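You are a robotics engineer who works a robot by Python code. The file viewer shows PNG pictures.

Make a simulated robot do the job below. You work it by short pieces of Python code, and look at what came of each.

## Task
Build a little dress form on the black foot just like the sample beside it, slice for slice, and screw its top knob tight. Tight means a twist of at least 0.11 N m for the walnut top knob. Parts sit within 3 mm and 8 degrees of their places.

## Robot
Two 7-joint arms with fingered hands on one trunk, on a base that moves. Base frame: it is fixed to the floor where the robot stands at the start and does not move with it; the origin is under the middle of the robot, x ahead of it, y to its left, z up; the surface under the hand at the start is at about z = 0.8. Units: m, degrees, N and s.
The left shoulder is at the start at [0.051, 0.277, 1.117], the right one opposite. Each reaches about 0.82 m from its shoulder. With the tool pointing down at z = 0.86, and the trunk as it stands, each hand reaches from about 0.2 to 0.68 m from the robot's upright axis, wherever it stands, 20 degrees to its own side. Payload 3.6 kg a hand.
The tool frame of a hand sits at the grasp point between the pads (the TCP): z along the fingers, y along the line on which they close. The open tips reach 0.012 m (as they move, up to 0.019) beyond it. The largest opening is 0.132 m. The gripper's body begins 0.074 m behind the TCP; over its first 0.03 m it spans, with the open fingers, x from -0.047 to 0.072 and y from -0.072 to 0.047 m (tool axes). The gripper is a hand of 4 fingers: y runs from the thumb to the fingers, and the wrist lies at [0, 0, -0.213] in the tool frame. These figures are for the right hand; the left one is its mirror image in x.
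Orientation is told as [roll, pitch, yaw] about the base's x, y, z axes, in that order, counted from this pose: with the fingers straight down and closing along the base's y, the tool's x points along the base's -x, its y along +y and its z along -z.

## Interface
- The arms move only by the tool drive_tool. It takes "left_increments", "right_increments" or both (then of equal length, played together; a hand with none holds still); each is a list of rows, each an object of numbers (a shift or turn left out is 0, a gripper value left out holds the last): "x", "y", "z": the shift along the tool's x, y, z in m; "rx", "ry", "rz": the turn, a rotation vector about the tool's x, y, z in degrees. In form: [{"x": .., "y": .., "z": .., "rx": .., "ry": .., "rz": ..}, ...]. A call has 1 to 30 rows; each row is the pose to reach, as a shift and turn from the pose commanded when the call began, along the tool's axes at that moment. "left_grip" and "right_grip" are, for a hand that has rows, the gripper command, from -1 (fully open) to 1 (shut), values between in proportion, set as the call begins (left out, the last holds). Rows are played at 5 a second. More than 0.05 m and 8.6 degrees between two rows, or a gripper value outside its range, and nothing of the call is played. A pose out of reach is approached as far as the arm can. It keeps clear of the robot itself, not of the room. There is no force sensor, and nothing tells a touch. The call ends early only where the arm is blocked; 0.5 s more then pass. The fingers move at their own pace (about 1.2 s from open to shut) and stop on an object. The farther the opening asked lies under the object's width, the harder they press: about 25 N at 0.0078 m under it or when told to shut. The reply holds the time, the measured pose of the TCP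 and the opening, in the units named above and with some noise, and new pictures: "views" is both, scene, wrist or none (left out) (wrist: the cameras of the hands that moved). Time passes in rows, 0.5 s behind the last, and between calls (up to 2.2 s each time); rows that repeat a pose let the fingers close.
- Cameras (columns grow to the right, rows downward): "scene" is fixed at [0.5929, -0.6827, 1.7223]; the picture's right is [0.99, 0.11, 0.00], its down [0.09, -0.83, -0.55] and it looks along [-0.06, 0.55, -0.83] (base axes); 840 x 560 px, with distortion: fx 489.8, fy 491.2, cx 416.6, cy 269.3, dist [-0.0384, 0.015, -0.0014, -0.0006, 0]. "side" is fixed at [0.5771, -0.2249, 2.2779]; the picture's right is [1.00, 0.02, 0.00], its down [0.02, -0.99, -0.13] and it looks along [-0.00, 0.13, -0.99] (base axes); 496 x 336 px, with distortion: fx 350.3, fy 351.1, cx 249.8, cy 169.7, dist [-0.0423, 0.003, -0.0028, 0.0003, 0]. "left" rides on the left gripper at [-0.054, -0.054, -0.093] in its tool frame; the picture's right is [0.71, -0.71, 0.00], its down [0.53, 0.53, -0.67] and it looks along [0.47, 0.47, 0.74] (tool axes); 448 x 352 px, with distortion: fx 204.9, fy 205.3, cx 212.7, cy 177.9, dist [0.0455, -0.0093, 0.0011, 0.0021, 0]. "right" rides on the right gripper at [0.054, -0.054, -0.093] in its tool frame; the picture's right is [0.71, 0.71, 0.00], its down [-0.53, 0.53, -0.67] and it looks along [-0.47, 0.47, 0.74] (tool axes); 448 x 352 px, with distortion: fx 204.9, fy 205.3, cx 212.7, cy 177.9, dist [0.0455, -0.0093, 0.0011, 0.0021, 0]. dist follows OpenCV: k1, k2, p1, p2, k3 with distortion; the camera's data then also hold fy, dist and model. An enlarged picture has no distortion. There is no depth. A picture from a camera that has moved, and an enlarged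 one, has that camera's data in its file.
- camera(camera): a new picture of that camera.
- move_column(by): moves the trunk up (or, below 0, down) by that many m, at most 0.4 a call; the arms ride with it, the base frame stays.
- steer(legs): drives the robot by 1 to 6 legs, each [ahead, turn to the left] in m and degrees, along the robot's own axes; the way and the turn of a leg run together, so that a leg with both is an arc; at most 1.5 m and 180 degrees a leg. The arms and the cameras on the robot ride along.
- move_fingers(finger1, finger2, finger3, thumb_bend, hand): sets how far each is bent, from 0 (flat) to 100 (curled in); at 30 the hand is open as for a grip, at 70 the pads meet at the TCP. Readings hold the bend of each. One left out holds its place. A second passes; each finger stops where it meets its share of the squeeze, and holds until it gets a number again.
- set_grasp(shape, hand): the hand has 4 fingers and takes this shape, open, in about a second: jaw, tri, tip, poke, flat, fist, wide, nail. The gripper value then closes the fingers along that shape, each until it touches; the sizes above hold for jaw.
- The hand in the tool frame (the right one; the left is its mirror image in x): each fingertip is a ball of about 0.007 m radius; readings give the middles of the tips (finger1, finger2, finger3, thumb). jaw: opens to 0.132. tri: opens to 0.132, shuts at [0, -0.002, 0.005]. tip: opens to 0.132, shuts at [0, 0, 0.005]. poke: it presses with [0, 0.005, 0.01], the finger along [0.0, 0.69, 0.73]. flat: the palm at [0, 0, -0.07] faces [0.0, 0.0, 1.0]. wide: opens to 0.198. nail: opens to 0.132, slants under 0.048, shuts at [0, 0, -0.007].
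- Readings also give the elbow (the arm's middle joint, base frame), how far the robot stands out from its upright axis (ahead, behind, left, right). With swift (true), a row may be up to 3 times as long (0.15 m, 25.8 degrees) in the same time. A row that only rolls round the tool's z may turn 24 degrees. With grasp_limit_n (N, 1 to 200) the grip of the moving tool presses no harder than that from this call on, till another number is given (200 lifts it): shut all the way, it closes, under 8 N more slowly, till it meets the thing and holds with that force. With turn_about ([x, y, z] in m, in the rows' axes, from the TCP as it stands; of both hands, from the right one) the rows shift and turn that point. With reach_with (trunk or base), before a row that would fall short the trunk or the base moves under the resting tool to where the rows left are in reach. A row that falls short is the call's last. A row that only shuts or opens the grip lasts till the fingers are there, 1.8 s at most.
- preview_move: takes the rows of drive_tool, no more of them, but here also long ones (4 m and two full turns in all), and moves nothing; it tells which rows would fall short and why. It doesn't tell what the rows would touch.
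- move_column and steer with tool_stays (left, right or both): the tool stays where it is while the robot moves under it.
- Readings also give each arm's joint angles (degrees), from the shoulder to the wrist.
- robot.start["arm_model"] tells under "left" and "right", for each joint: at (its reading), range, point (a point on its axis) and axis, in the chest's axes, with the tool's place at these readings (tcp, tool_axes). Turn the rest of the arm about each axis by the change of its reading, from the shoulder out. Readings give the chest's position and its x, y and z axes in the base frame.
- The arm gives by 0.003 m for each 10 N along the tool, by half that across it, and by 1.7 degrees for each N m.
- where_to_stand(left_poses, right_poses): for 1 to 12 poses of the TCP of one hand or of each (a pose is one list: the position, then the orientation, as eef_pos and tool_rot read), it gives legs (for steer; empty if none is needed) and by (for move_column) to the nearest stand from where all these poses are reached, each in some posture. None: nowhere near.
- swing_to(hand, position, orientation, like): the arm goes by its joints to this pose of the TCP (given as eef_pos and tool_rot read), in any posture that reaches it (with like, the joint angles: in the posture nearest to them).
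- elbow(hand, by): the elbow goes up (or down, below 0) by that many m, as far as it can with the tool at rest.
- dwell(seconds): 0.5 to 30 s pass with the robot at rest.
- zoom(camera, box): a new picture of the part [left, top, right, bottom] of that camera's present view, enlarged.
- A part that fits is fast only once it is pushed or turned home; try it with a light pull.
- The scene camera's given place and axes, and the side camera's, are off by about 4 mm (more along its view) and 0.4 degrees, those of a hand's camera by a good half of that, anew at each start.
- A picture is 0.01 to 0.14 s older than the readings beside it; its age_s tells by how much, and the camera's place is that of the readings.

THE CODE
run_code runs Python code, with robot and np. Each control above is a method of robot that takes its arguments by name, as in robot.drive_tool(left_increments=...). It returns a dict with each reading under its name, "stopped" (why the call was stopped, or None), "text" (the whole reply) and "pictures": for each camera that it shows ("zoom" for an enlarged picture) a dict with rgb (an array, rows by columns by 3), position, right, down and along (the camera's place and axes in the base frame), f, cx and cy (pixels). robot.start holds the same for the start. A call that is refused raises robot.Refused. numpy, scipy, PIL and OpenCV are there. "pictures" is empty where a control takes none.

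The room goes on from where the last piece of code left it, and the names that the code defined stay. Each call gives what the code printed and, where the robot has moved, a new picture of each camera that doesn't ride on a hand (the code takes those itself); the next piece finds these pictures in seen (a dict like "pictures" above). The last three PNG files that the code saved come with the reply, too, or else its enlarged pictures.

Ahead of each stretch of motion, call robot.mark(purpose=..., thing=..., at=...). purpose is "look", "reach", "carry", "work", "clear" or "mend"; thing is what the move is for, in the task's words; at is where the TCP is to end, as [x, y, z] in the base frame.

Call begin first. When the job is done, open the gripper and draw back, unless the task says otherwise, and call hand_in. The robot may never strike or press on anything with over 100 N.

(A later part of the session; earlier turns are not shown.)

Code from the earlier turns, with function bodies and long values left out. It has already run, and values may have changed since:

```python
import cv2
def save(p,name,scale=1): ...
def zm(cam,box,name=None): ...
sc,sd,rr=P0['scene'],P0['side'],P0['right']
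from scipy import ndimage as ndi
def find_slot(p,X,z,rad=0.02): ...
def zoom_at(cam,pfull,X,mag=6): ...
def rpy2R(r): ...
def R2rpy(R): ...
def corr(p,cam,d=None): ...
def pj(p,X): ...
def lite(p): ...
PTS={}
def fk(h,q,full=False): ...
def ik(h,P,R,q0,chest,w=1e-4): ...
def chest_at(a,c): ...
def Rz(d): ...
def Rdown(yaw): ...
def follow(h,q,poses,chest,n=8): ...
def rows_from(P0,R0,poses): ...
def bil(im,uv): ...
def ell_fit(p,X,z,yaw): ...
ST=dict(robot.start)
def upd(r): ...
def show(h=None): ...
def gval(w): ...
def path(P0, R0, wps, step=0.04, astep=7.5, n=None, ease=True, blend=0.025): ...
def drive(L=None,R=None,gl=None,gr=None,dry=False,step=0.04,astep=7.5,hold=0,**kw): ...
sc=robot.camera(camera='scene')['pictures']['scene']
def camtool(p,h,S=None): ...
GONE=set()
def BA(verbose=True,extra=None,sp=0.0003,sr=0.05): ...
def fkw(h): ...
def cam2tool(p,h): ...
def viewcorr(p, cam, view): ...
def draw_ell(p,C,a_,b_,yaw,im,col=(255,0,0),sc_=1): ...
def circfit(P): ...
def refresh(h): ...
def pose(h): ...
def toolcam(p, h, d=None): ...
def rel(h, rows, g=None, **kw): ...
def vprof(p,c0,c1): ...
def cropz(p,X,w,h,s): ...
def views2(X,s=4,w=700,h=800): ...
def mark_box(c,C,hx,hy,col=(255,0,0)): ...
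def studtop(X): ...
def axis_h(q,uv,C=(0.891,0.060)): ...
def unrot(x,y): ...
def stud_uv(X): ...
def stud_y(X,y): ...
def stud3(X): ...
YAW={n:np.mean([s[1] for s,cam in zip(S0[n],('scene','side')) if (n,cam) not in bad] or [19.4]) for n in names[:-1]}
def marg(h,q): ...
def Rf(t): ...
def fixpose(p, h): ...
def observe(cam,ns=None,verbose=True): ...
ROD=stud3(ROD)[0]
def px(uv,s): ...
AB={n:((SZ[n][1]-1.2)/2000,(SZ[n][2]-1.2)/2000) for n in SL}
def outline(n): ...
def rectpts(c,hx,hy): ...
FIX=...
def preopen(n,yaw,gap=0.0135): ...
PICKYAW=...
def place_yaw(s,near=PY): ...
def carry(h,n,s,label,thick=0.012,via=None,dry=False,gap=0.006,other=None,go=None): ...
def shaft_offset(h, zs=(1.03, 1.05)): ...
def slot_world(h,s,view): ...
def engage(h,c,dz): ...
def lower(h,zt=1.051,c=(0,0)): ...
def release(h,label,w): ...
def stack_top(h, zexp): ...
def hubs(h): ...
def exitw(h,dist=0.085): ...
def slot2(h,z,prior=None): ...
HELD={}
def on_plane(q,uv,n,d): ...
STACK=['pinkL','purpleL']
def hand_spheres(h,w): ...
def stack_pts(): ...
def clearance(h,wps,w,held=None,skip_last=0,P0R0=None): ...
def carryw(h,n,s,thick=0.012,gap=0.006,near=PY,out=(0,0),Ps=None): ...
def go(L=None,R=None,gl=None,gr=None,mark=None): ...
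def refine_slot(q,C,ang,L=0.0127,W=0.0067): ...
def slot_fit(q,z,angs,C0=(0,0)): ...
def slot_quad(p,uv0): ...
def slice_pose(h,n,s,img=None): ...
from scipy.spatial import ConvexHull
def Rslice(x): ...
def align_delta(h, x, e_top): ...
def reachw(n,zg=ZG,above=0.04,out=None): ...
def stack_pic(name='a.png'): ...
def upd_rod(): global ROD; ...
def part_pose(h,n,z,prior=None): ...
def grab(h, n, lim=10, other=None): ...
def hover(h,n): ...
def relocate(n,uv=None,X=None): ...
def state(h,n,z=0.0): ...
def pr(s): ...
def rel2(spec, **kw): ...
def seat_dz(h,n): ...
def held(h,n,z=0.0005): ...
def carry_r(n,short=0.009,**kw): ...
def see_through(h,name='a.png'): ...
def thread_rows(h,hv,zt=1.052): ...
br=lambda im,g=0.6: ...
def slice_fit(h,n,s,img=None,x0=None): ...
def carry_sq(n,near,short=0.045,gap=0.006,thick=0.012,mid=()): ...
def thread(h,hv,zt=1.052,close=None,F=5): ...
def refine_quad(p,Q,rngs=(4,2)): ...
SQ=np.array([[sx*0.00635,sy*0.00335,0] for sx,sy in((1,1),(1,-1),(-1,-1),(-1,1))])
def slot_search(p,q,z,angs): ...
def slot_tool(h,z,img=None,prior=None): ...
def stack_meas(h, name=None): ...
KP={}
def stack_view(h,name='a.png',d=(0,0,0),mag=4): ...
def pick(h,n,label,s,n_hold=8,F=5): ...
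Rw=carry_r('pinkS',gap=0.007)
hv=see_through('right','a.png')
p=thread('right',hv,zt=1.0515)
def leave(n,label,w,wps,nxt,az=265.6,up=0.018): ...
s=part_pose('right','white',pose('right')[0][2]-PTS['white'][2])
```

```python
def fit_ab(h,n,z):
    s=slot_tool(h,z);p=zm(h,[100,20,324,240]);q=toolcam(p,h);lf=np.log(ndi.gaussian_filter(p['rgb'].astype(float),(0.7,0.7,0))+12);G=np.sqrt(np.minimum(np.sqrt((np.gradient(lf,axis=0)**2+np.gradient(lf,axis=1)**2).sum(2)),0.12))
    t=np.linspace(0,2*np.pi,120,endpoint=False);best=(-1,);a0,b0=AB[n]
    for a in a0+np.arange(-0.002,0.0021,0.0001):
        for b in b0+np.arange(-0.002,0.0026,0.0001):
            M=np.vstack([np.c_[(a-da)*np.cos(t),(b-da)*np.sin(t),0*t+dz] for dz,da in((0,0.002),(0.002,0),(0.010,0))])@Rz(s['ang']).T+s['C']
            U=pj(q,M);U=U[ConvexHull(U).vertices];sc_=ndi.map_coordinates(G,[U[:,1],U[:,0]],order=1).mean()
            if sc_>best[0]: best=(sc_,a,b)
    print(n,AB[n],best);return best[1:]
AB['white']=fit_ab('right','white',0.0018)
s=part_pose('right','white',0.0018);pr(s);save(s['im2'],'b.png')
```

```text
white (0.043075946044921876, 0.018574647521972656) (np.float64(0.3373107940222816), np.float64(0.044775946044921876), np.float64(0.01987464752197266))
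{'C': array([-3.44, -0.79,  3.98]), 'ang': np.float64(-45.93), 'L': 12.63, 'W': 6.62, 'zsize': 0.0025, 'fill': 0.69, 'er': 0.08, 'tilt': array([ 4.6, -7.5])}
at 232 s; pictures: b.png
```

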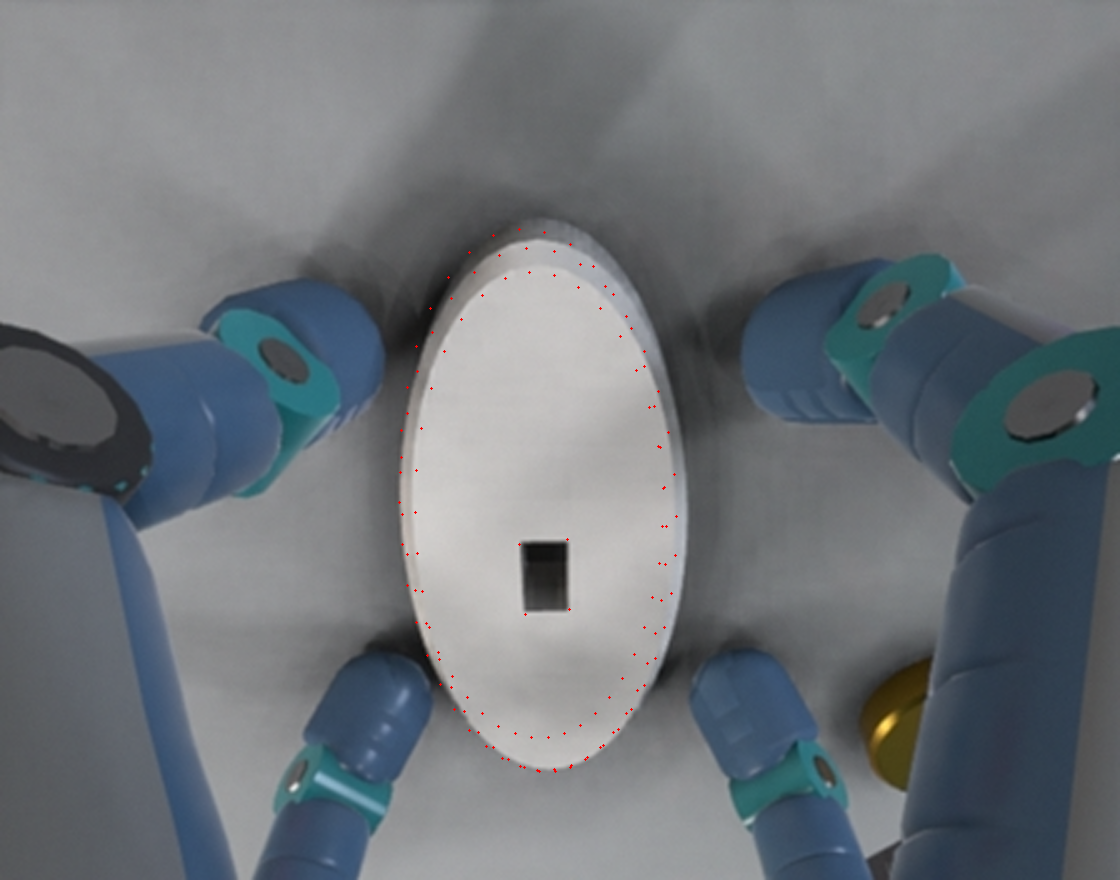

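```python
def simple_pose(h,n,z,prior=None,thick=0.012,name=None):
    s=slot_tool(h,z,prior=prior);s['x']=np.r_[s['C'],0,0,s['ang']];s['tilt']=np.zeros(2)
    p=zm(h,[100,20,324,240]);q=toolcam(p,h);a,b=AB[n];t=np.linspace(0,2*np.pi,48,endpoint=False);ch=0.002 if n not in('beech','brass') else 0.001
    M=np.vstack([np.c_[(a-da)*np.cos(t),(b-da)*np.sin(t),0*t+dz] for dz,da in((0,ch),(thick-ch,0))]+[SQ])@Rz(s['ang']).T+s['C']
    im=cv2.resize(p['rgb'],None,fx=2.5,fy=2.5,interpolation=cv2.INTER_CUBIC)
    for u_,v in pj(q,M): cv2.circle(im,(int(2.5*u_+1),int(2.5*v+1)),1,(255,0,0),-1)
    s['im2']=im
    if name: save(im,name)
    pr(s);return s
s=simple_pose('right','white',0.0018)
P,R=pose('right');d=R@np.array([s['C'][0]+0.0003,s['C'][1]+0.0005,0])*0.9;d[2]=-0.0014;print(d)
robot.mark(purpose='reach',thing='white slice',at=list(map(float,P+d)))
rel2({'right':([(d,)]*8,1)},grasp_limit_n=5);print(ST['right_fingertips'],pose('right')[0])
s=simple_pose('right','white',0.0007,name='a.png')
robot.mark(purpose='carry',thing='white slice',at=list(map(float,P+[0,0,0.015])))
rel2({'right':([([0,0,0.007],),([0,0,0.015],)],None)});print(ST['right_fingertips'])
s=simple_pose('right','white',0.0007,name='b.png');HELD['right']=s;GONE.add('white')
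```

```text
{'C': array([-2.17, -1.96,  1.8 ]), 'ang': -45.55, 'L': 12.63, 'W': 6.61, 'zsize': 0.0026, 'fill': 0.69, 'tilt': array([0., 0.])}
[ 0.0016  0.0014 -0.0014]
[[0.0309, 0.0002, 0.0055], [0.0007, 0.0326, 0.0045], [-0.0305, 0.0002, 0.0053], [-0.0002, -0.0301, 0.0047]] [ 0.5296 -0.4079  0.8223]
{'C': array([-0.27, -0.12,  0.7 ]), 'ang': -44.47, 'L': 12.69, 'W': 6.59, 'zsize': 0.0013, 'fill': 0.69, 'tilt': array([0., 0.])}
[[0.0309, 0.0002, 0.0055], [0.0007, 0.0326, 0.0045], [-0.0305, 0.0002, 0.0053], [-0.0002, -0.0301, 0.0047]]
{'C': array([-0.24, -0.12,  0.7 ]), 'ang': -44.63, 'L': 12.73, 'W': 6.62, 'zsize': 0.001, 'fill': 0.69, 'tilt': array([0., 0.])}
at 234 s; pictures: scene, side, a.png, b.png
```

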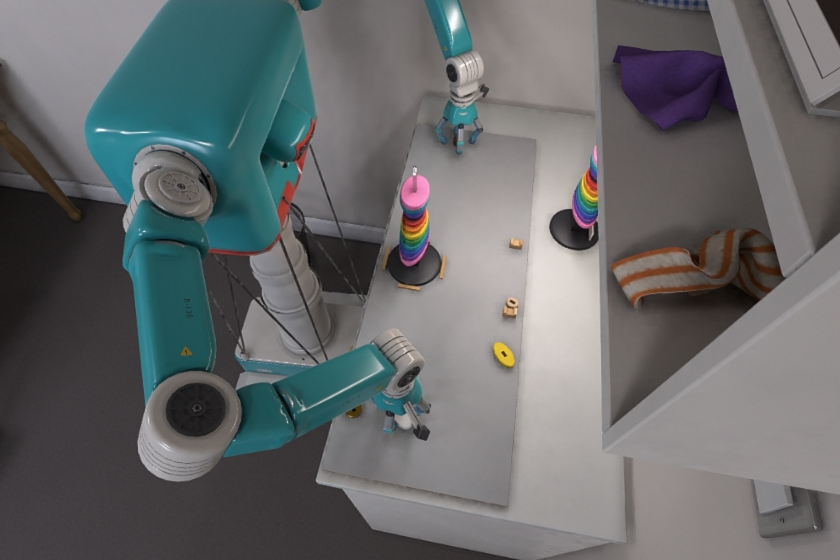

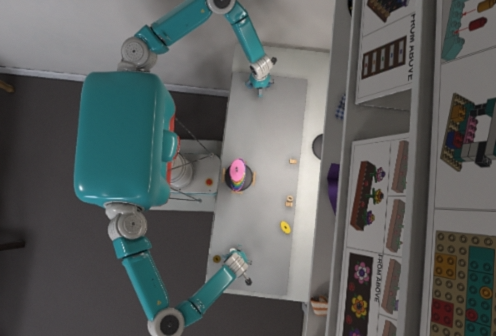

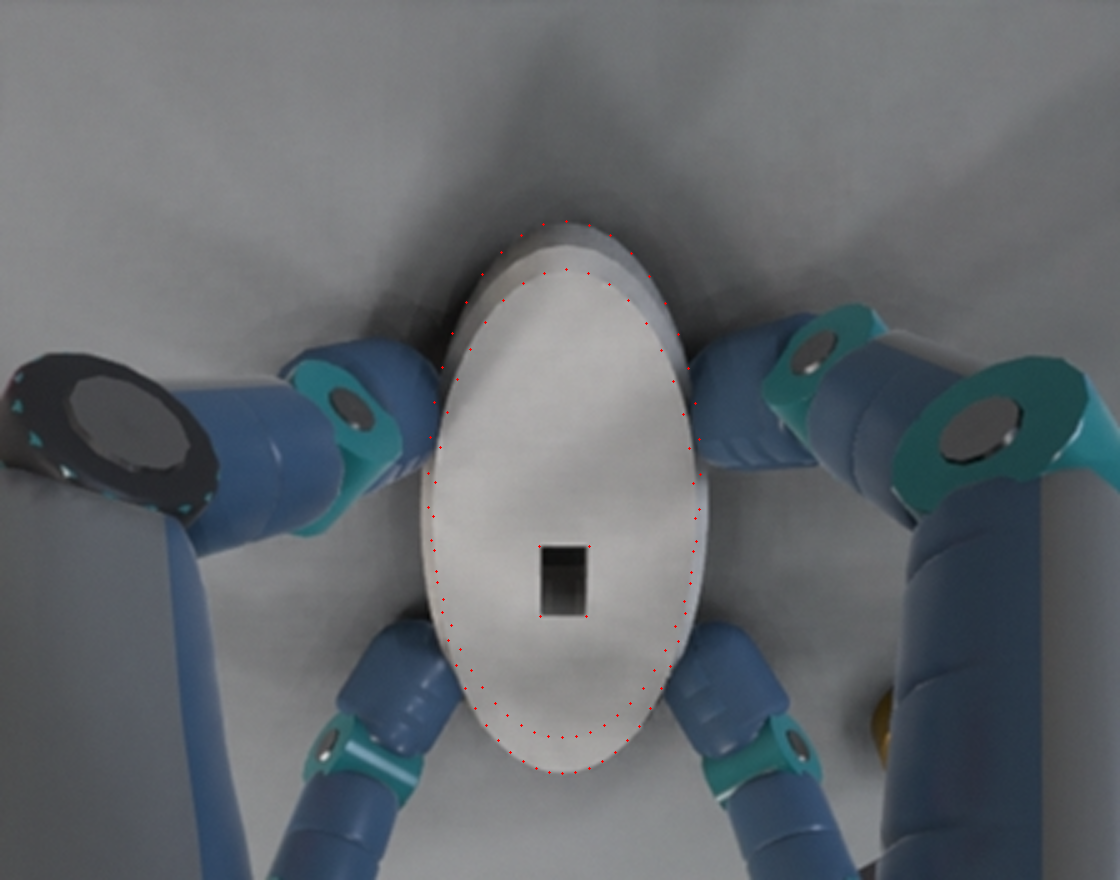

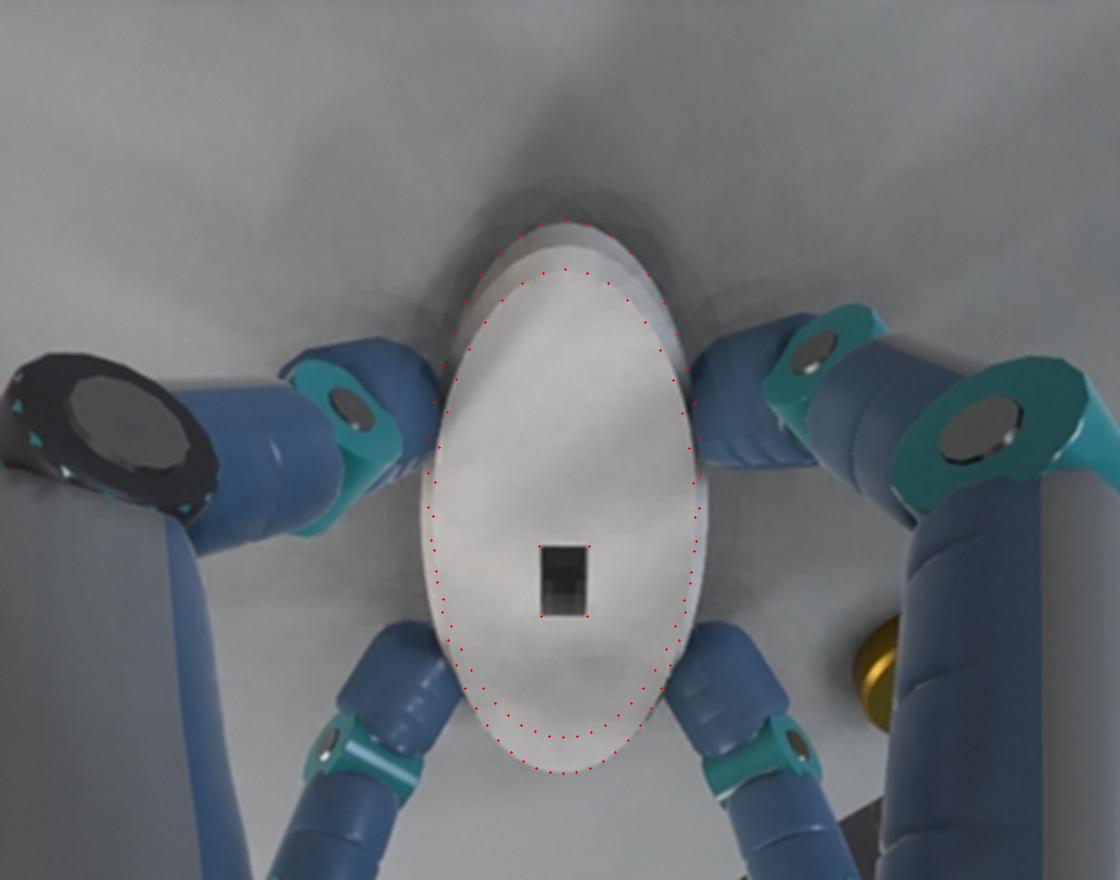

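```python
Rw=carry_r('white',short=0.0095,gap=0.007);print(clearance('right',Rw,0.048,held='white',skip_last=3))
go(R=Rw,mark=('carry','white slice',Rw[-1][0]))
HELD['right']=simple_pose('right','white',0.0007,name='b.png')
hv=see_through('right','a.png');P,R=pose('right');print((P+R@HELD['right']['C']-ROD)*1000)
```

```text
min clearance 17.1 mm at [ 0.527 -0.093  1.135]
left [0.6011, 0.3232, 0.8232] [-0.3, 0.2, 95.9] w 0.0551 jaw bend [53.0, 53.0, 53.0, 54.0] q [92.8, 58.4, -125.6, 99.5, -82.1, 41.3, 57.0]
right [0.5257, -0.0834, 1.1301] [0.1, 0.3, 41.4] w 0.0487 jaw bend [55.0, 55.0, 55.0, 56.0] q [103.9, 45.2, -69.2, 108.3, 111.6, -93.9, -44.6]
t 237.7 stopped None base [0.1597, -0.0037, -0.1] chest [0.1633, 0.0002, 1.1823]
{'C': array([-0.37, -0.11,  0.7 ]), 'ang': -44.95, 'L': 12.69, 'W': 6.62, 'zsize': 0.0011, 'fill': 0.69, 'tilt': array([0., 0.])}
stud vs readings (ex,ey) mm -0.94 0.66 score 0.18
turn [ 0.   0.  -0.8] shift [1.96 9.73 0.  ]
[-2.8473 -8.999  20.714 ]
at 238 s; pictures: scene, side, b.png, a.png
```

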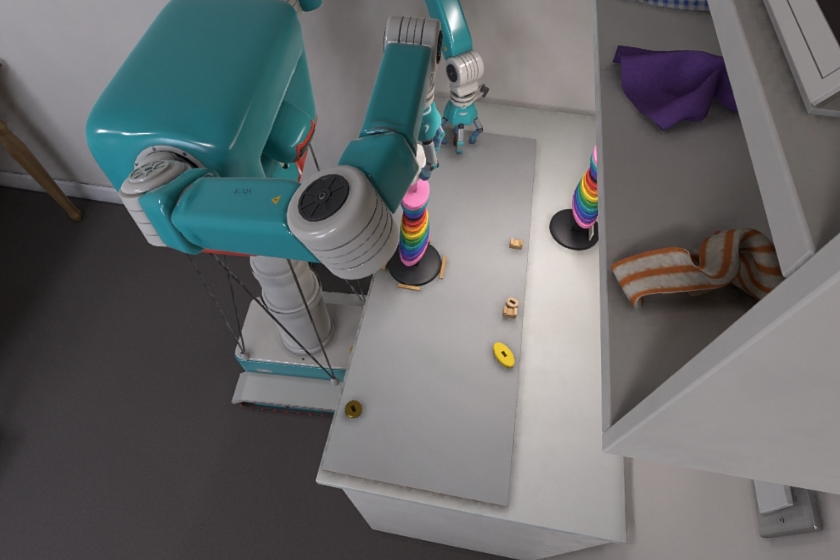

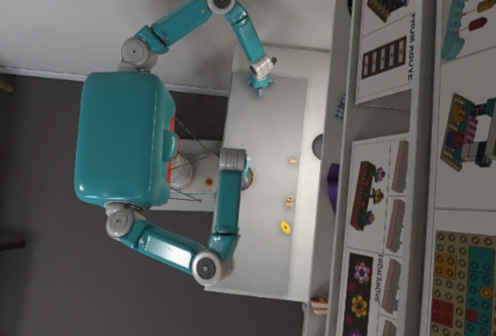

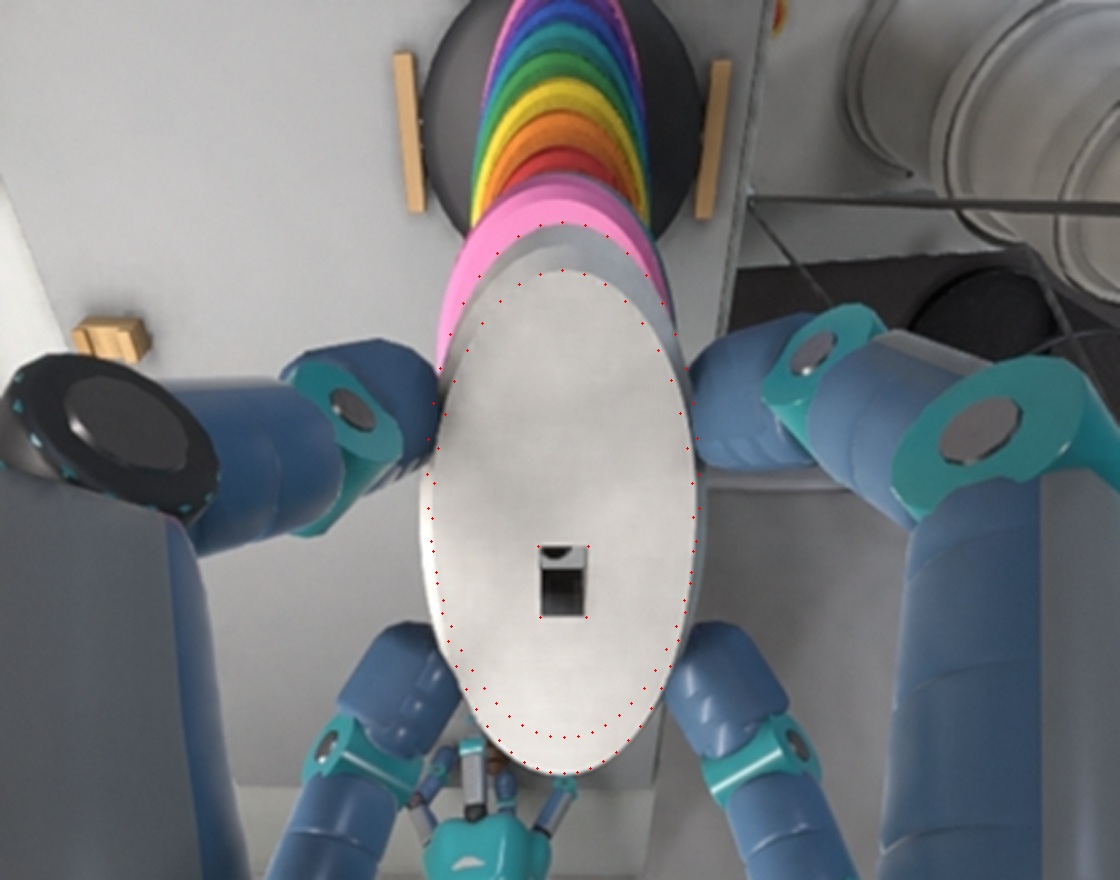

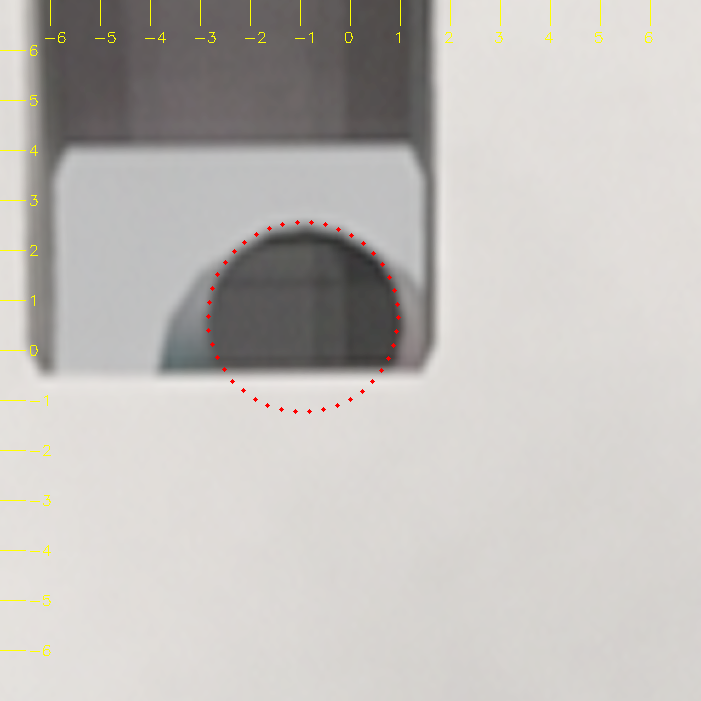

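```python
hv['c']=hv['c']+[-0.0005,0,0]
robot.mark(purpose='carry',thing='white slice',at=[float(ROD[0]),float(ROD[1]),1.064])
p=thread('right',hv,zt=1.064);save(cv2.resize(p['rgb'],None,fx=2,fy=2),'a.png');show('right')
print(YAW['yellowS'],PICKYAW['yellowS'],preopen('yellowS',PICKYAW['yellowS']))
```

```text
right at [ 0.5262 -0.0733  1.0637] [-0.1, -0.3, 40.5] 0.049
right [0.5276, -0.0733, 1.0634] [-0.1, -0.3, 40.5] w 0.049 jaw bend [55.0, 55.0, 55.0, 56.0] q [99.4, 42.4, -74.6, 111.3, 104.3, -87.4, -41.2]
t 240.0 stopped None base [0.1597, -0.0037, -0.1] chest [0.163, 0.0013, 1.1808]
-54.3 80.7 (np.float64(0.054), (np.float64(0.053081043216187715), 'rest2'))
at 240 s; pictures: scene, side, a.png
```

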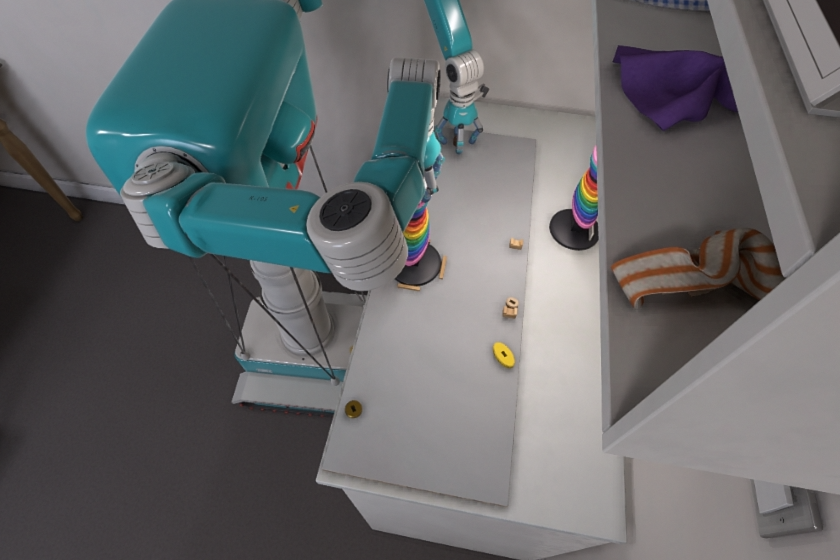

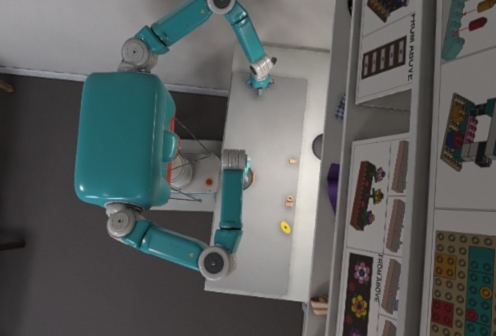

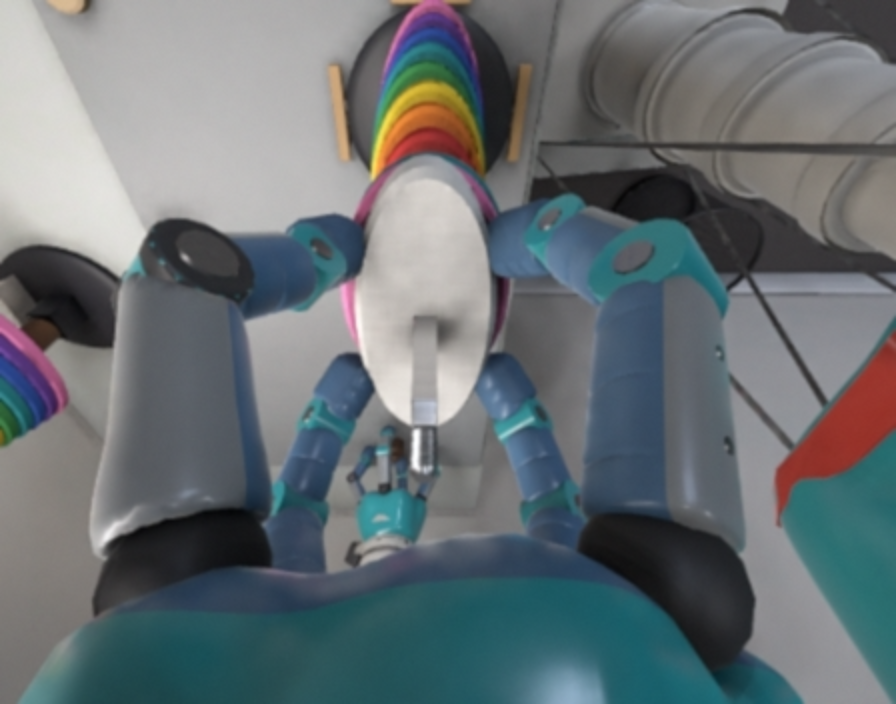

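```python
leave('white','white slice',0.060,reachw('yellowS'),'small yellow slice')
s=part_pose('right','yellowS',pose('right')[0][2]-PTS['yellowS'][2]);pr(s);save(s['im2'],'b.png')
p=zm('right',[100,150,324,326]);save(cv2.resize(p['rgb'],None,fx=2.5,fy=2.5,interpolation=cv2.INTER_CUBIC),'c.png')
```

```text
[[0.0369, -0.0002, 0.0048], [0.0005, 0.0357, 0.0058], [-0.036, 0.0008, 0.005], [-0.0002, -0.0367, 0.0057]]
min clearance -0.6 mm at [ 0.526 -0.074  1.068]
left [0.6023, 0.3235, 0.8227] [-0.3, 0.2, 95.9] w 0.0551 jaw bend [53.0, 53.0, 53.0, 54.0] q [93.2, 58.7, -125.6, 99.8, -82.0, 41.5, 57.0]
right [0.7253, -0.2792, 0.8212] [-0.1, 0.0, 80.7] w 0.0591 jaw bend [52.0, 52.0, 52.0, 52.0] q [70.5, 41.8, -80.8, 61.5, 87.8, -71.4, -137.1]
t 244.8 stopped None base [0.1597, -0.0037, -0.1] chest [0.1627, 0.0014, 1.1805]
rod top [ 0.5278 -0.0738  1.109 ] 0.99 0.77 used
{'C': array([-0.22, -1.14,  1.14]), 'ang': np.float64(-44.83), 'L': 12.66, 'W': 6.69, 'zsize': 0.0012, 'fill': 0.69, 'er': 0.25, 'tilt': array([0.9, 0.6])}
at 245 s; pictures: scene, side, a.png, b.png, c.png
```

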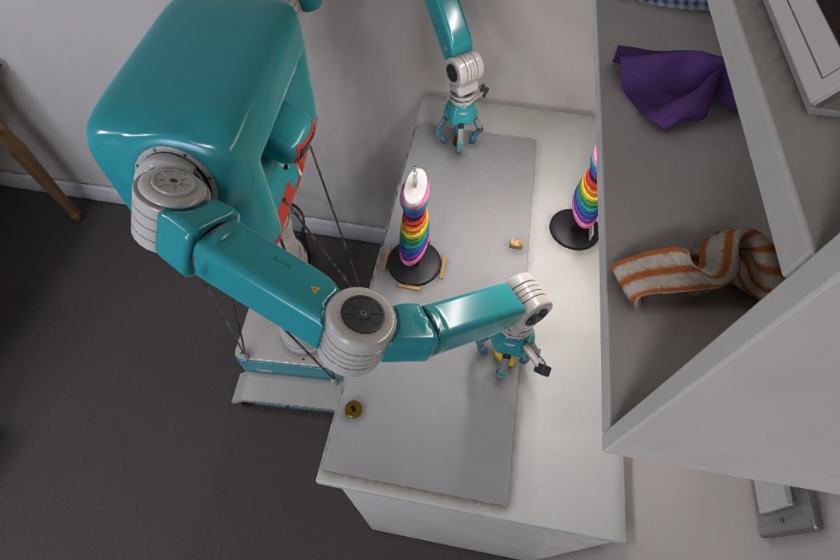

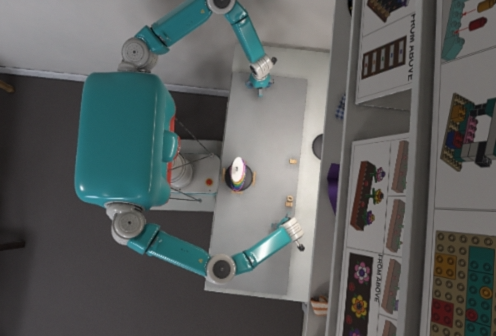

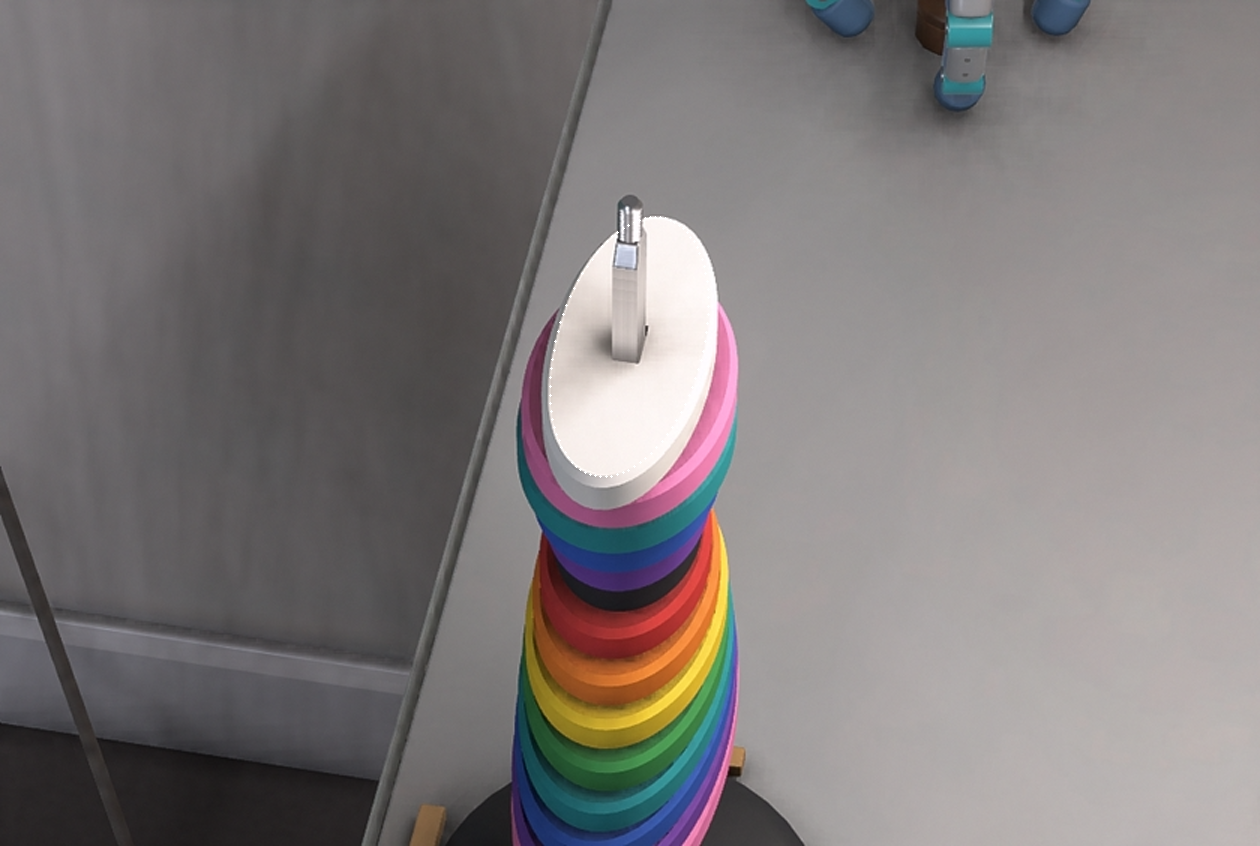

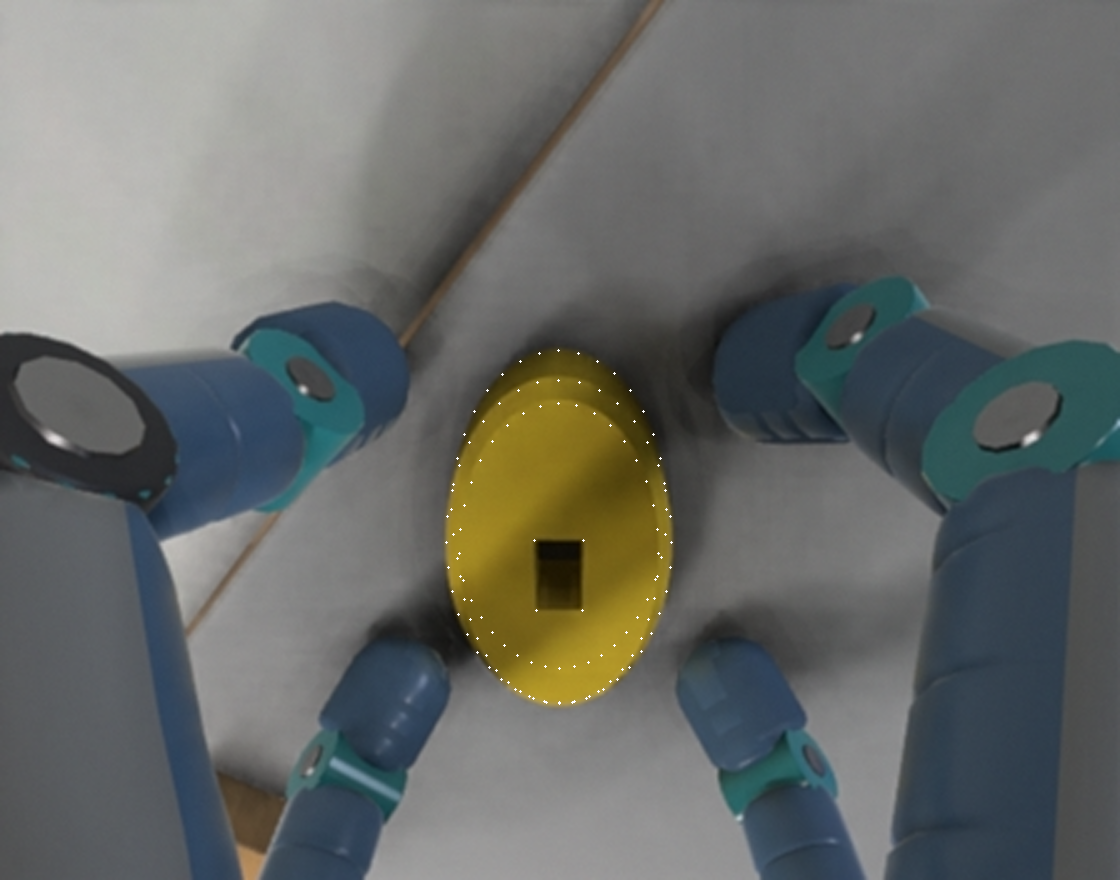

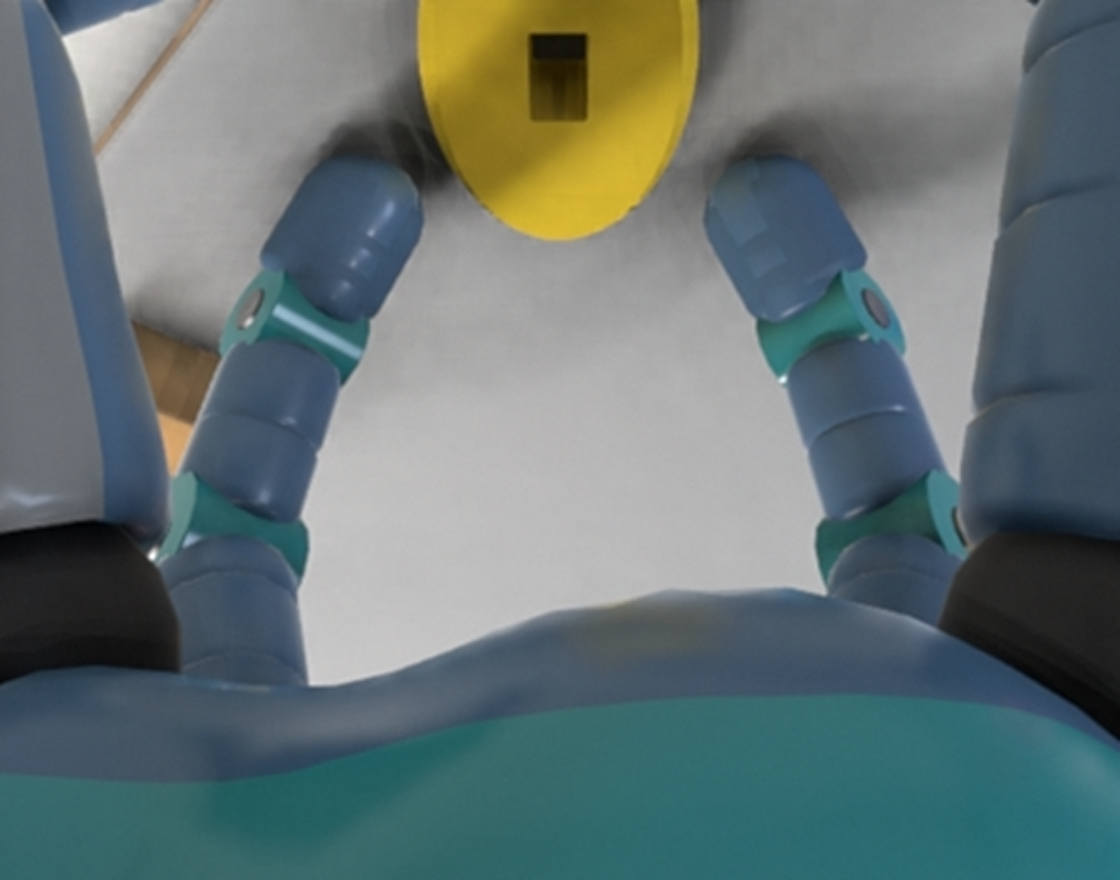

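```python
s=pick('right','yellowS','small yellow slice',s,F=4,n_hold=9)
Rw=carry_r('yellowS',short=0.0095,gap=0.007);print(clearance('right',Rw,0.04,held='yellowS',skip_last=3))
go(R=Rw,mark=('carry','small yellow slice',Rw[-1][0]))
hv=hover('right','yellowS');save(HELD['right']['im2'],'b.png')
hv=see_through('right','a.png')
```

```text
shift [ 0.5 -0.1 -0.7]
[[0.0258, -0.0007, 0.0054], [0.0001, 0.0268, 0.0046], [-0.0242, 0.0007, 0.005], [-0.0009, -0.0221, 0.0051]]
[[0.0258, -0.0007, 0.0054], [0.0001, 0.0268, 0.0046], [-0.0242, 0.0007, 0.005], [-0.0009, -0.0221, 0.0051]]
yellowS t 248.1 z 0.8355 w 0.0362 r [0.0258, 0.0268, 0.0242, 0.0221]
{'C': array([-0.39,  1.83,  1.1 ]), 'ang': np.float64(-44.47), 'L': 12.99, 'W': 6.69, 'zsize': -0.0008, 'fill': 0.69, 'er': 0.45, 'tilt': array([ 0.5, -0.2])}
min clearance 13.4 mm at [ 0.535 -0.09   1.136]
left [0.6016, 0.3234, 0.8225] [-0.3, 0.2, 95.9] w 0.0551 jaw bend [53.0, 53.0, 53.0, 54.0] q [93.2, 58.7, -125.6, 99.8, -82.0, 41.5, 57.0]
right [0.528, -0.0853, 1.1293] [0.0, -0.3, 41.1] w 0.0358 jaw bend [59.0, 57.0, 60.0, 60.0] q [104.6, 45.8, -69.9, 108.1, 111.8, -93.4, -45.0]
t 251.3 stopped None base [0.1597, -0.0037, -0.1] chest [0.1632, 0.0007, 1.1786]
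{'C': array([-0.93,  2.36,  1.78]), 'ang': np.float64(-44.31), 'L': 12.73, 'W': 6.67, 'zsize': 0.0011, 'fill': 0.69, 'er': 0.3, 'tilt': array([ 0.9, -2.6])}
moved in grip 1.0 mm; slot-stud mm: readings [-1.34 -8.8  18.  ] landmarks(0) [-1.34 -8.8  18.  ] scene None
turn [-1.2  2.7  0.2] shift [1.44 8.84 0.  ]
stud vs readings (ex,ey) mm -0.82 -0.54 score 0.17
turn [-1.2  2.7  0.2] shift [0.58 8.36 0.  ]
at 251 s; pictures: scene, side, b.png, a.png
```

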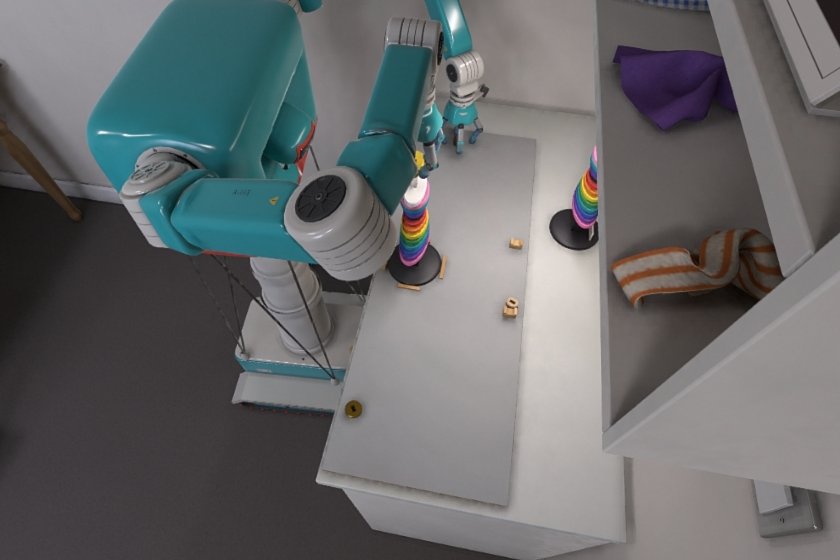

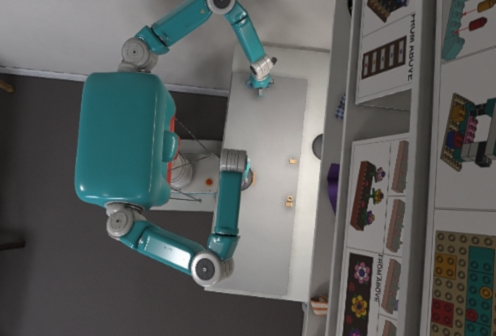

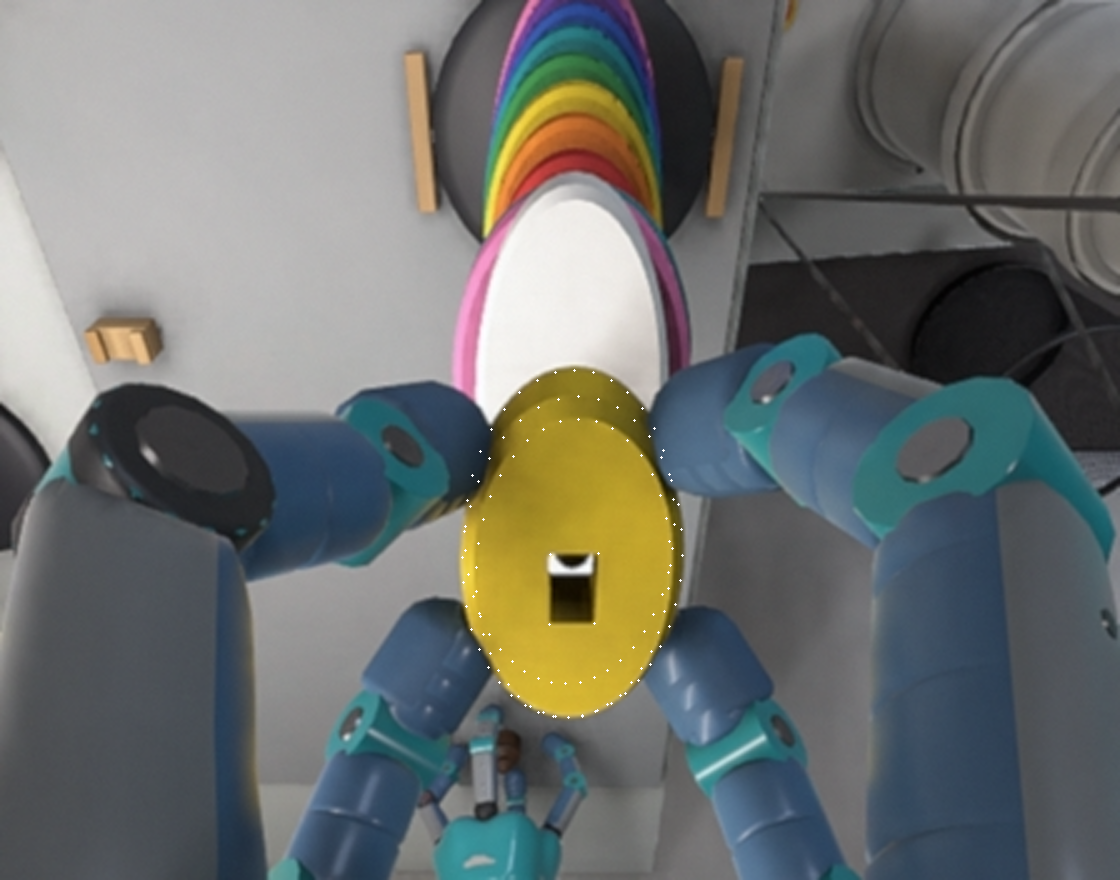

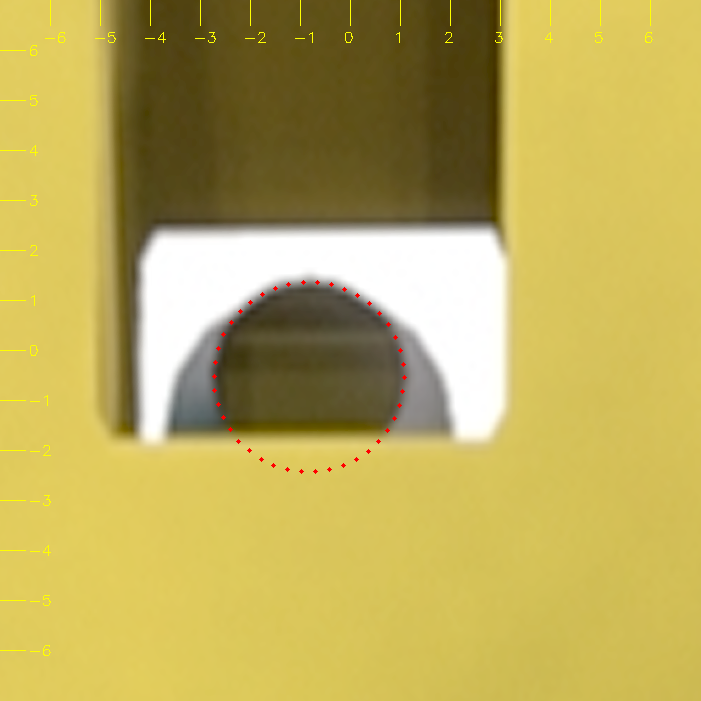

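```python
hv=dict(c=np.array([0.0002,0.0084,0]),rv=np.array([0,0.5,0.2]))
robot.mark(purpose='carry',thing='small yellow slice',at=[float(ROD[0]),float(ROD[1]),1.0765])
p=thread('right',hv,zt=1.0765,F=4);save(cv2.resize(p['rgb'],None,fx=2,fy=2),'a.png');show('right')
print(PTS['beech'],YAW['beech'],FIX['rest2'].min(0),FIX['rest2'].max(0))
for cam,pf,nm in (('scene',sc,'b.png'),('side',sd,'c.png')):
    p=corr(zoom_at(cam,corr(pf,cam),PTS['beech']+[0,-0.01,0],10),cam);KP[cam]=p;im=cv2.resize(p['rgb'],None,fx=1.3,fy=1.3,interpolation=cv2.INTER_CUBIC)
    draw_ell(p,PTS['beech'],0.013,0.013,0,im,(255,0,0),1.3)
    for u_,v in pj(p,np.c_[FIX['rest2'],np.full(len(FIX['rest2']),0.8265)]): cv2.circle(im,(int(1.3*u_),int(1.3*v)),1,(0,0,255),-1)
    save(im,nm)
```

```text
right at [ 0.5288 -0.0782  1.0764] [0.4, 0.2, 41.0] 0.0356
right [0.5293, -0.0789, 1.0759] [0.4, 0.2, 41.0] w 0.0356 jaw bend [59.0, 57.0, 59.0, 60.0] q [100.4, 43.4, -73.9, 110.4, 106.5, -88.4, -43.1]
t 253.2 stopped None base [0.1597, -0.0037, -0.1] chest [0.1641, 0.0, 1.1811]
[ 0.7416 -0.1587  0.8207] -29.0 [ 0.7244 -0.1904] [ 0.7536 -0.1726]
at 253 s; pictures: scene, side, a.png, b.png, c.png
```

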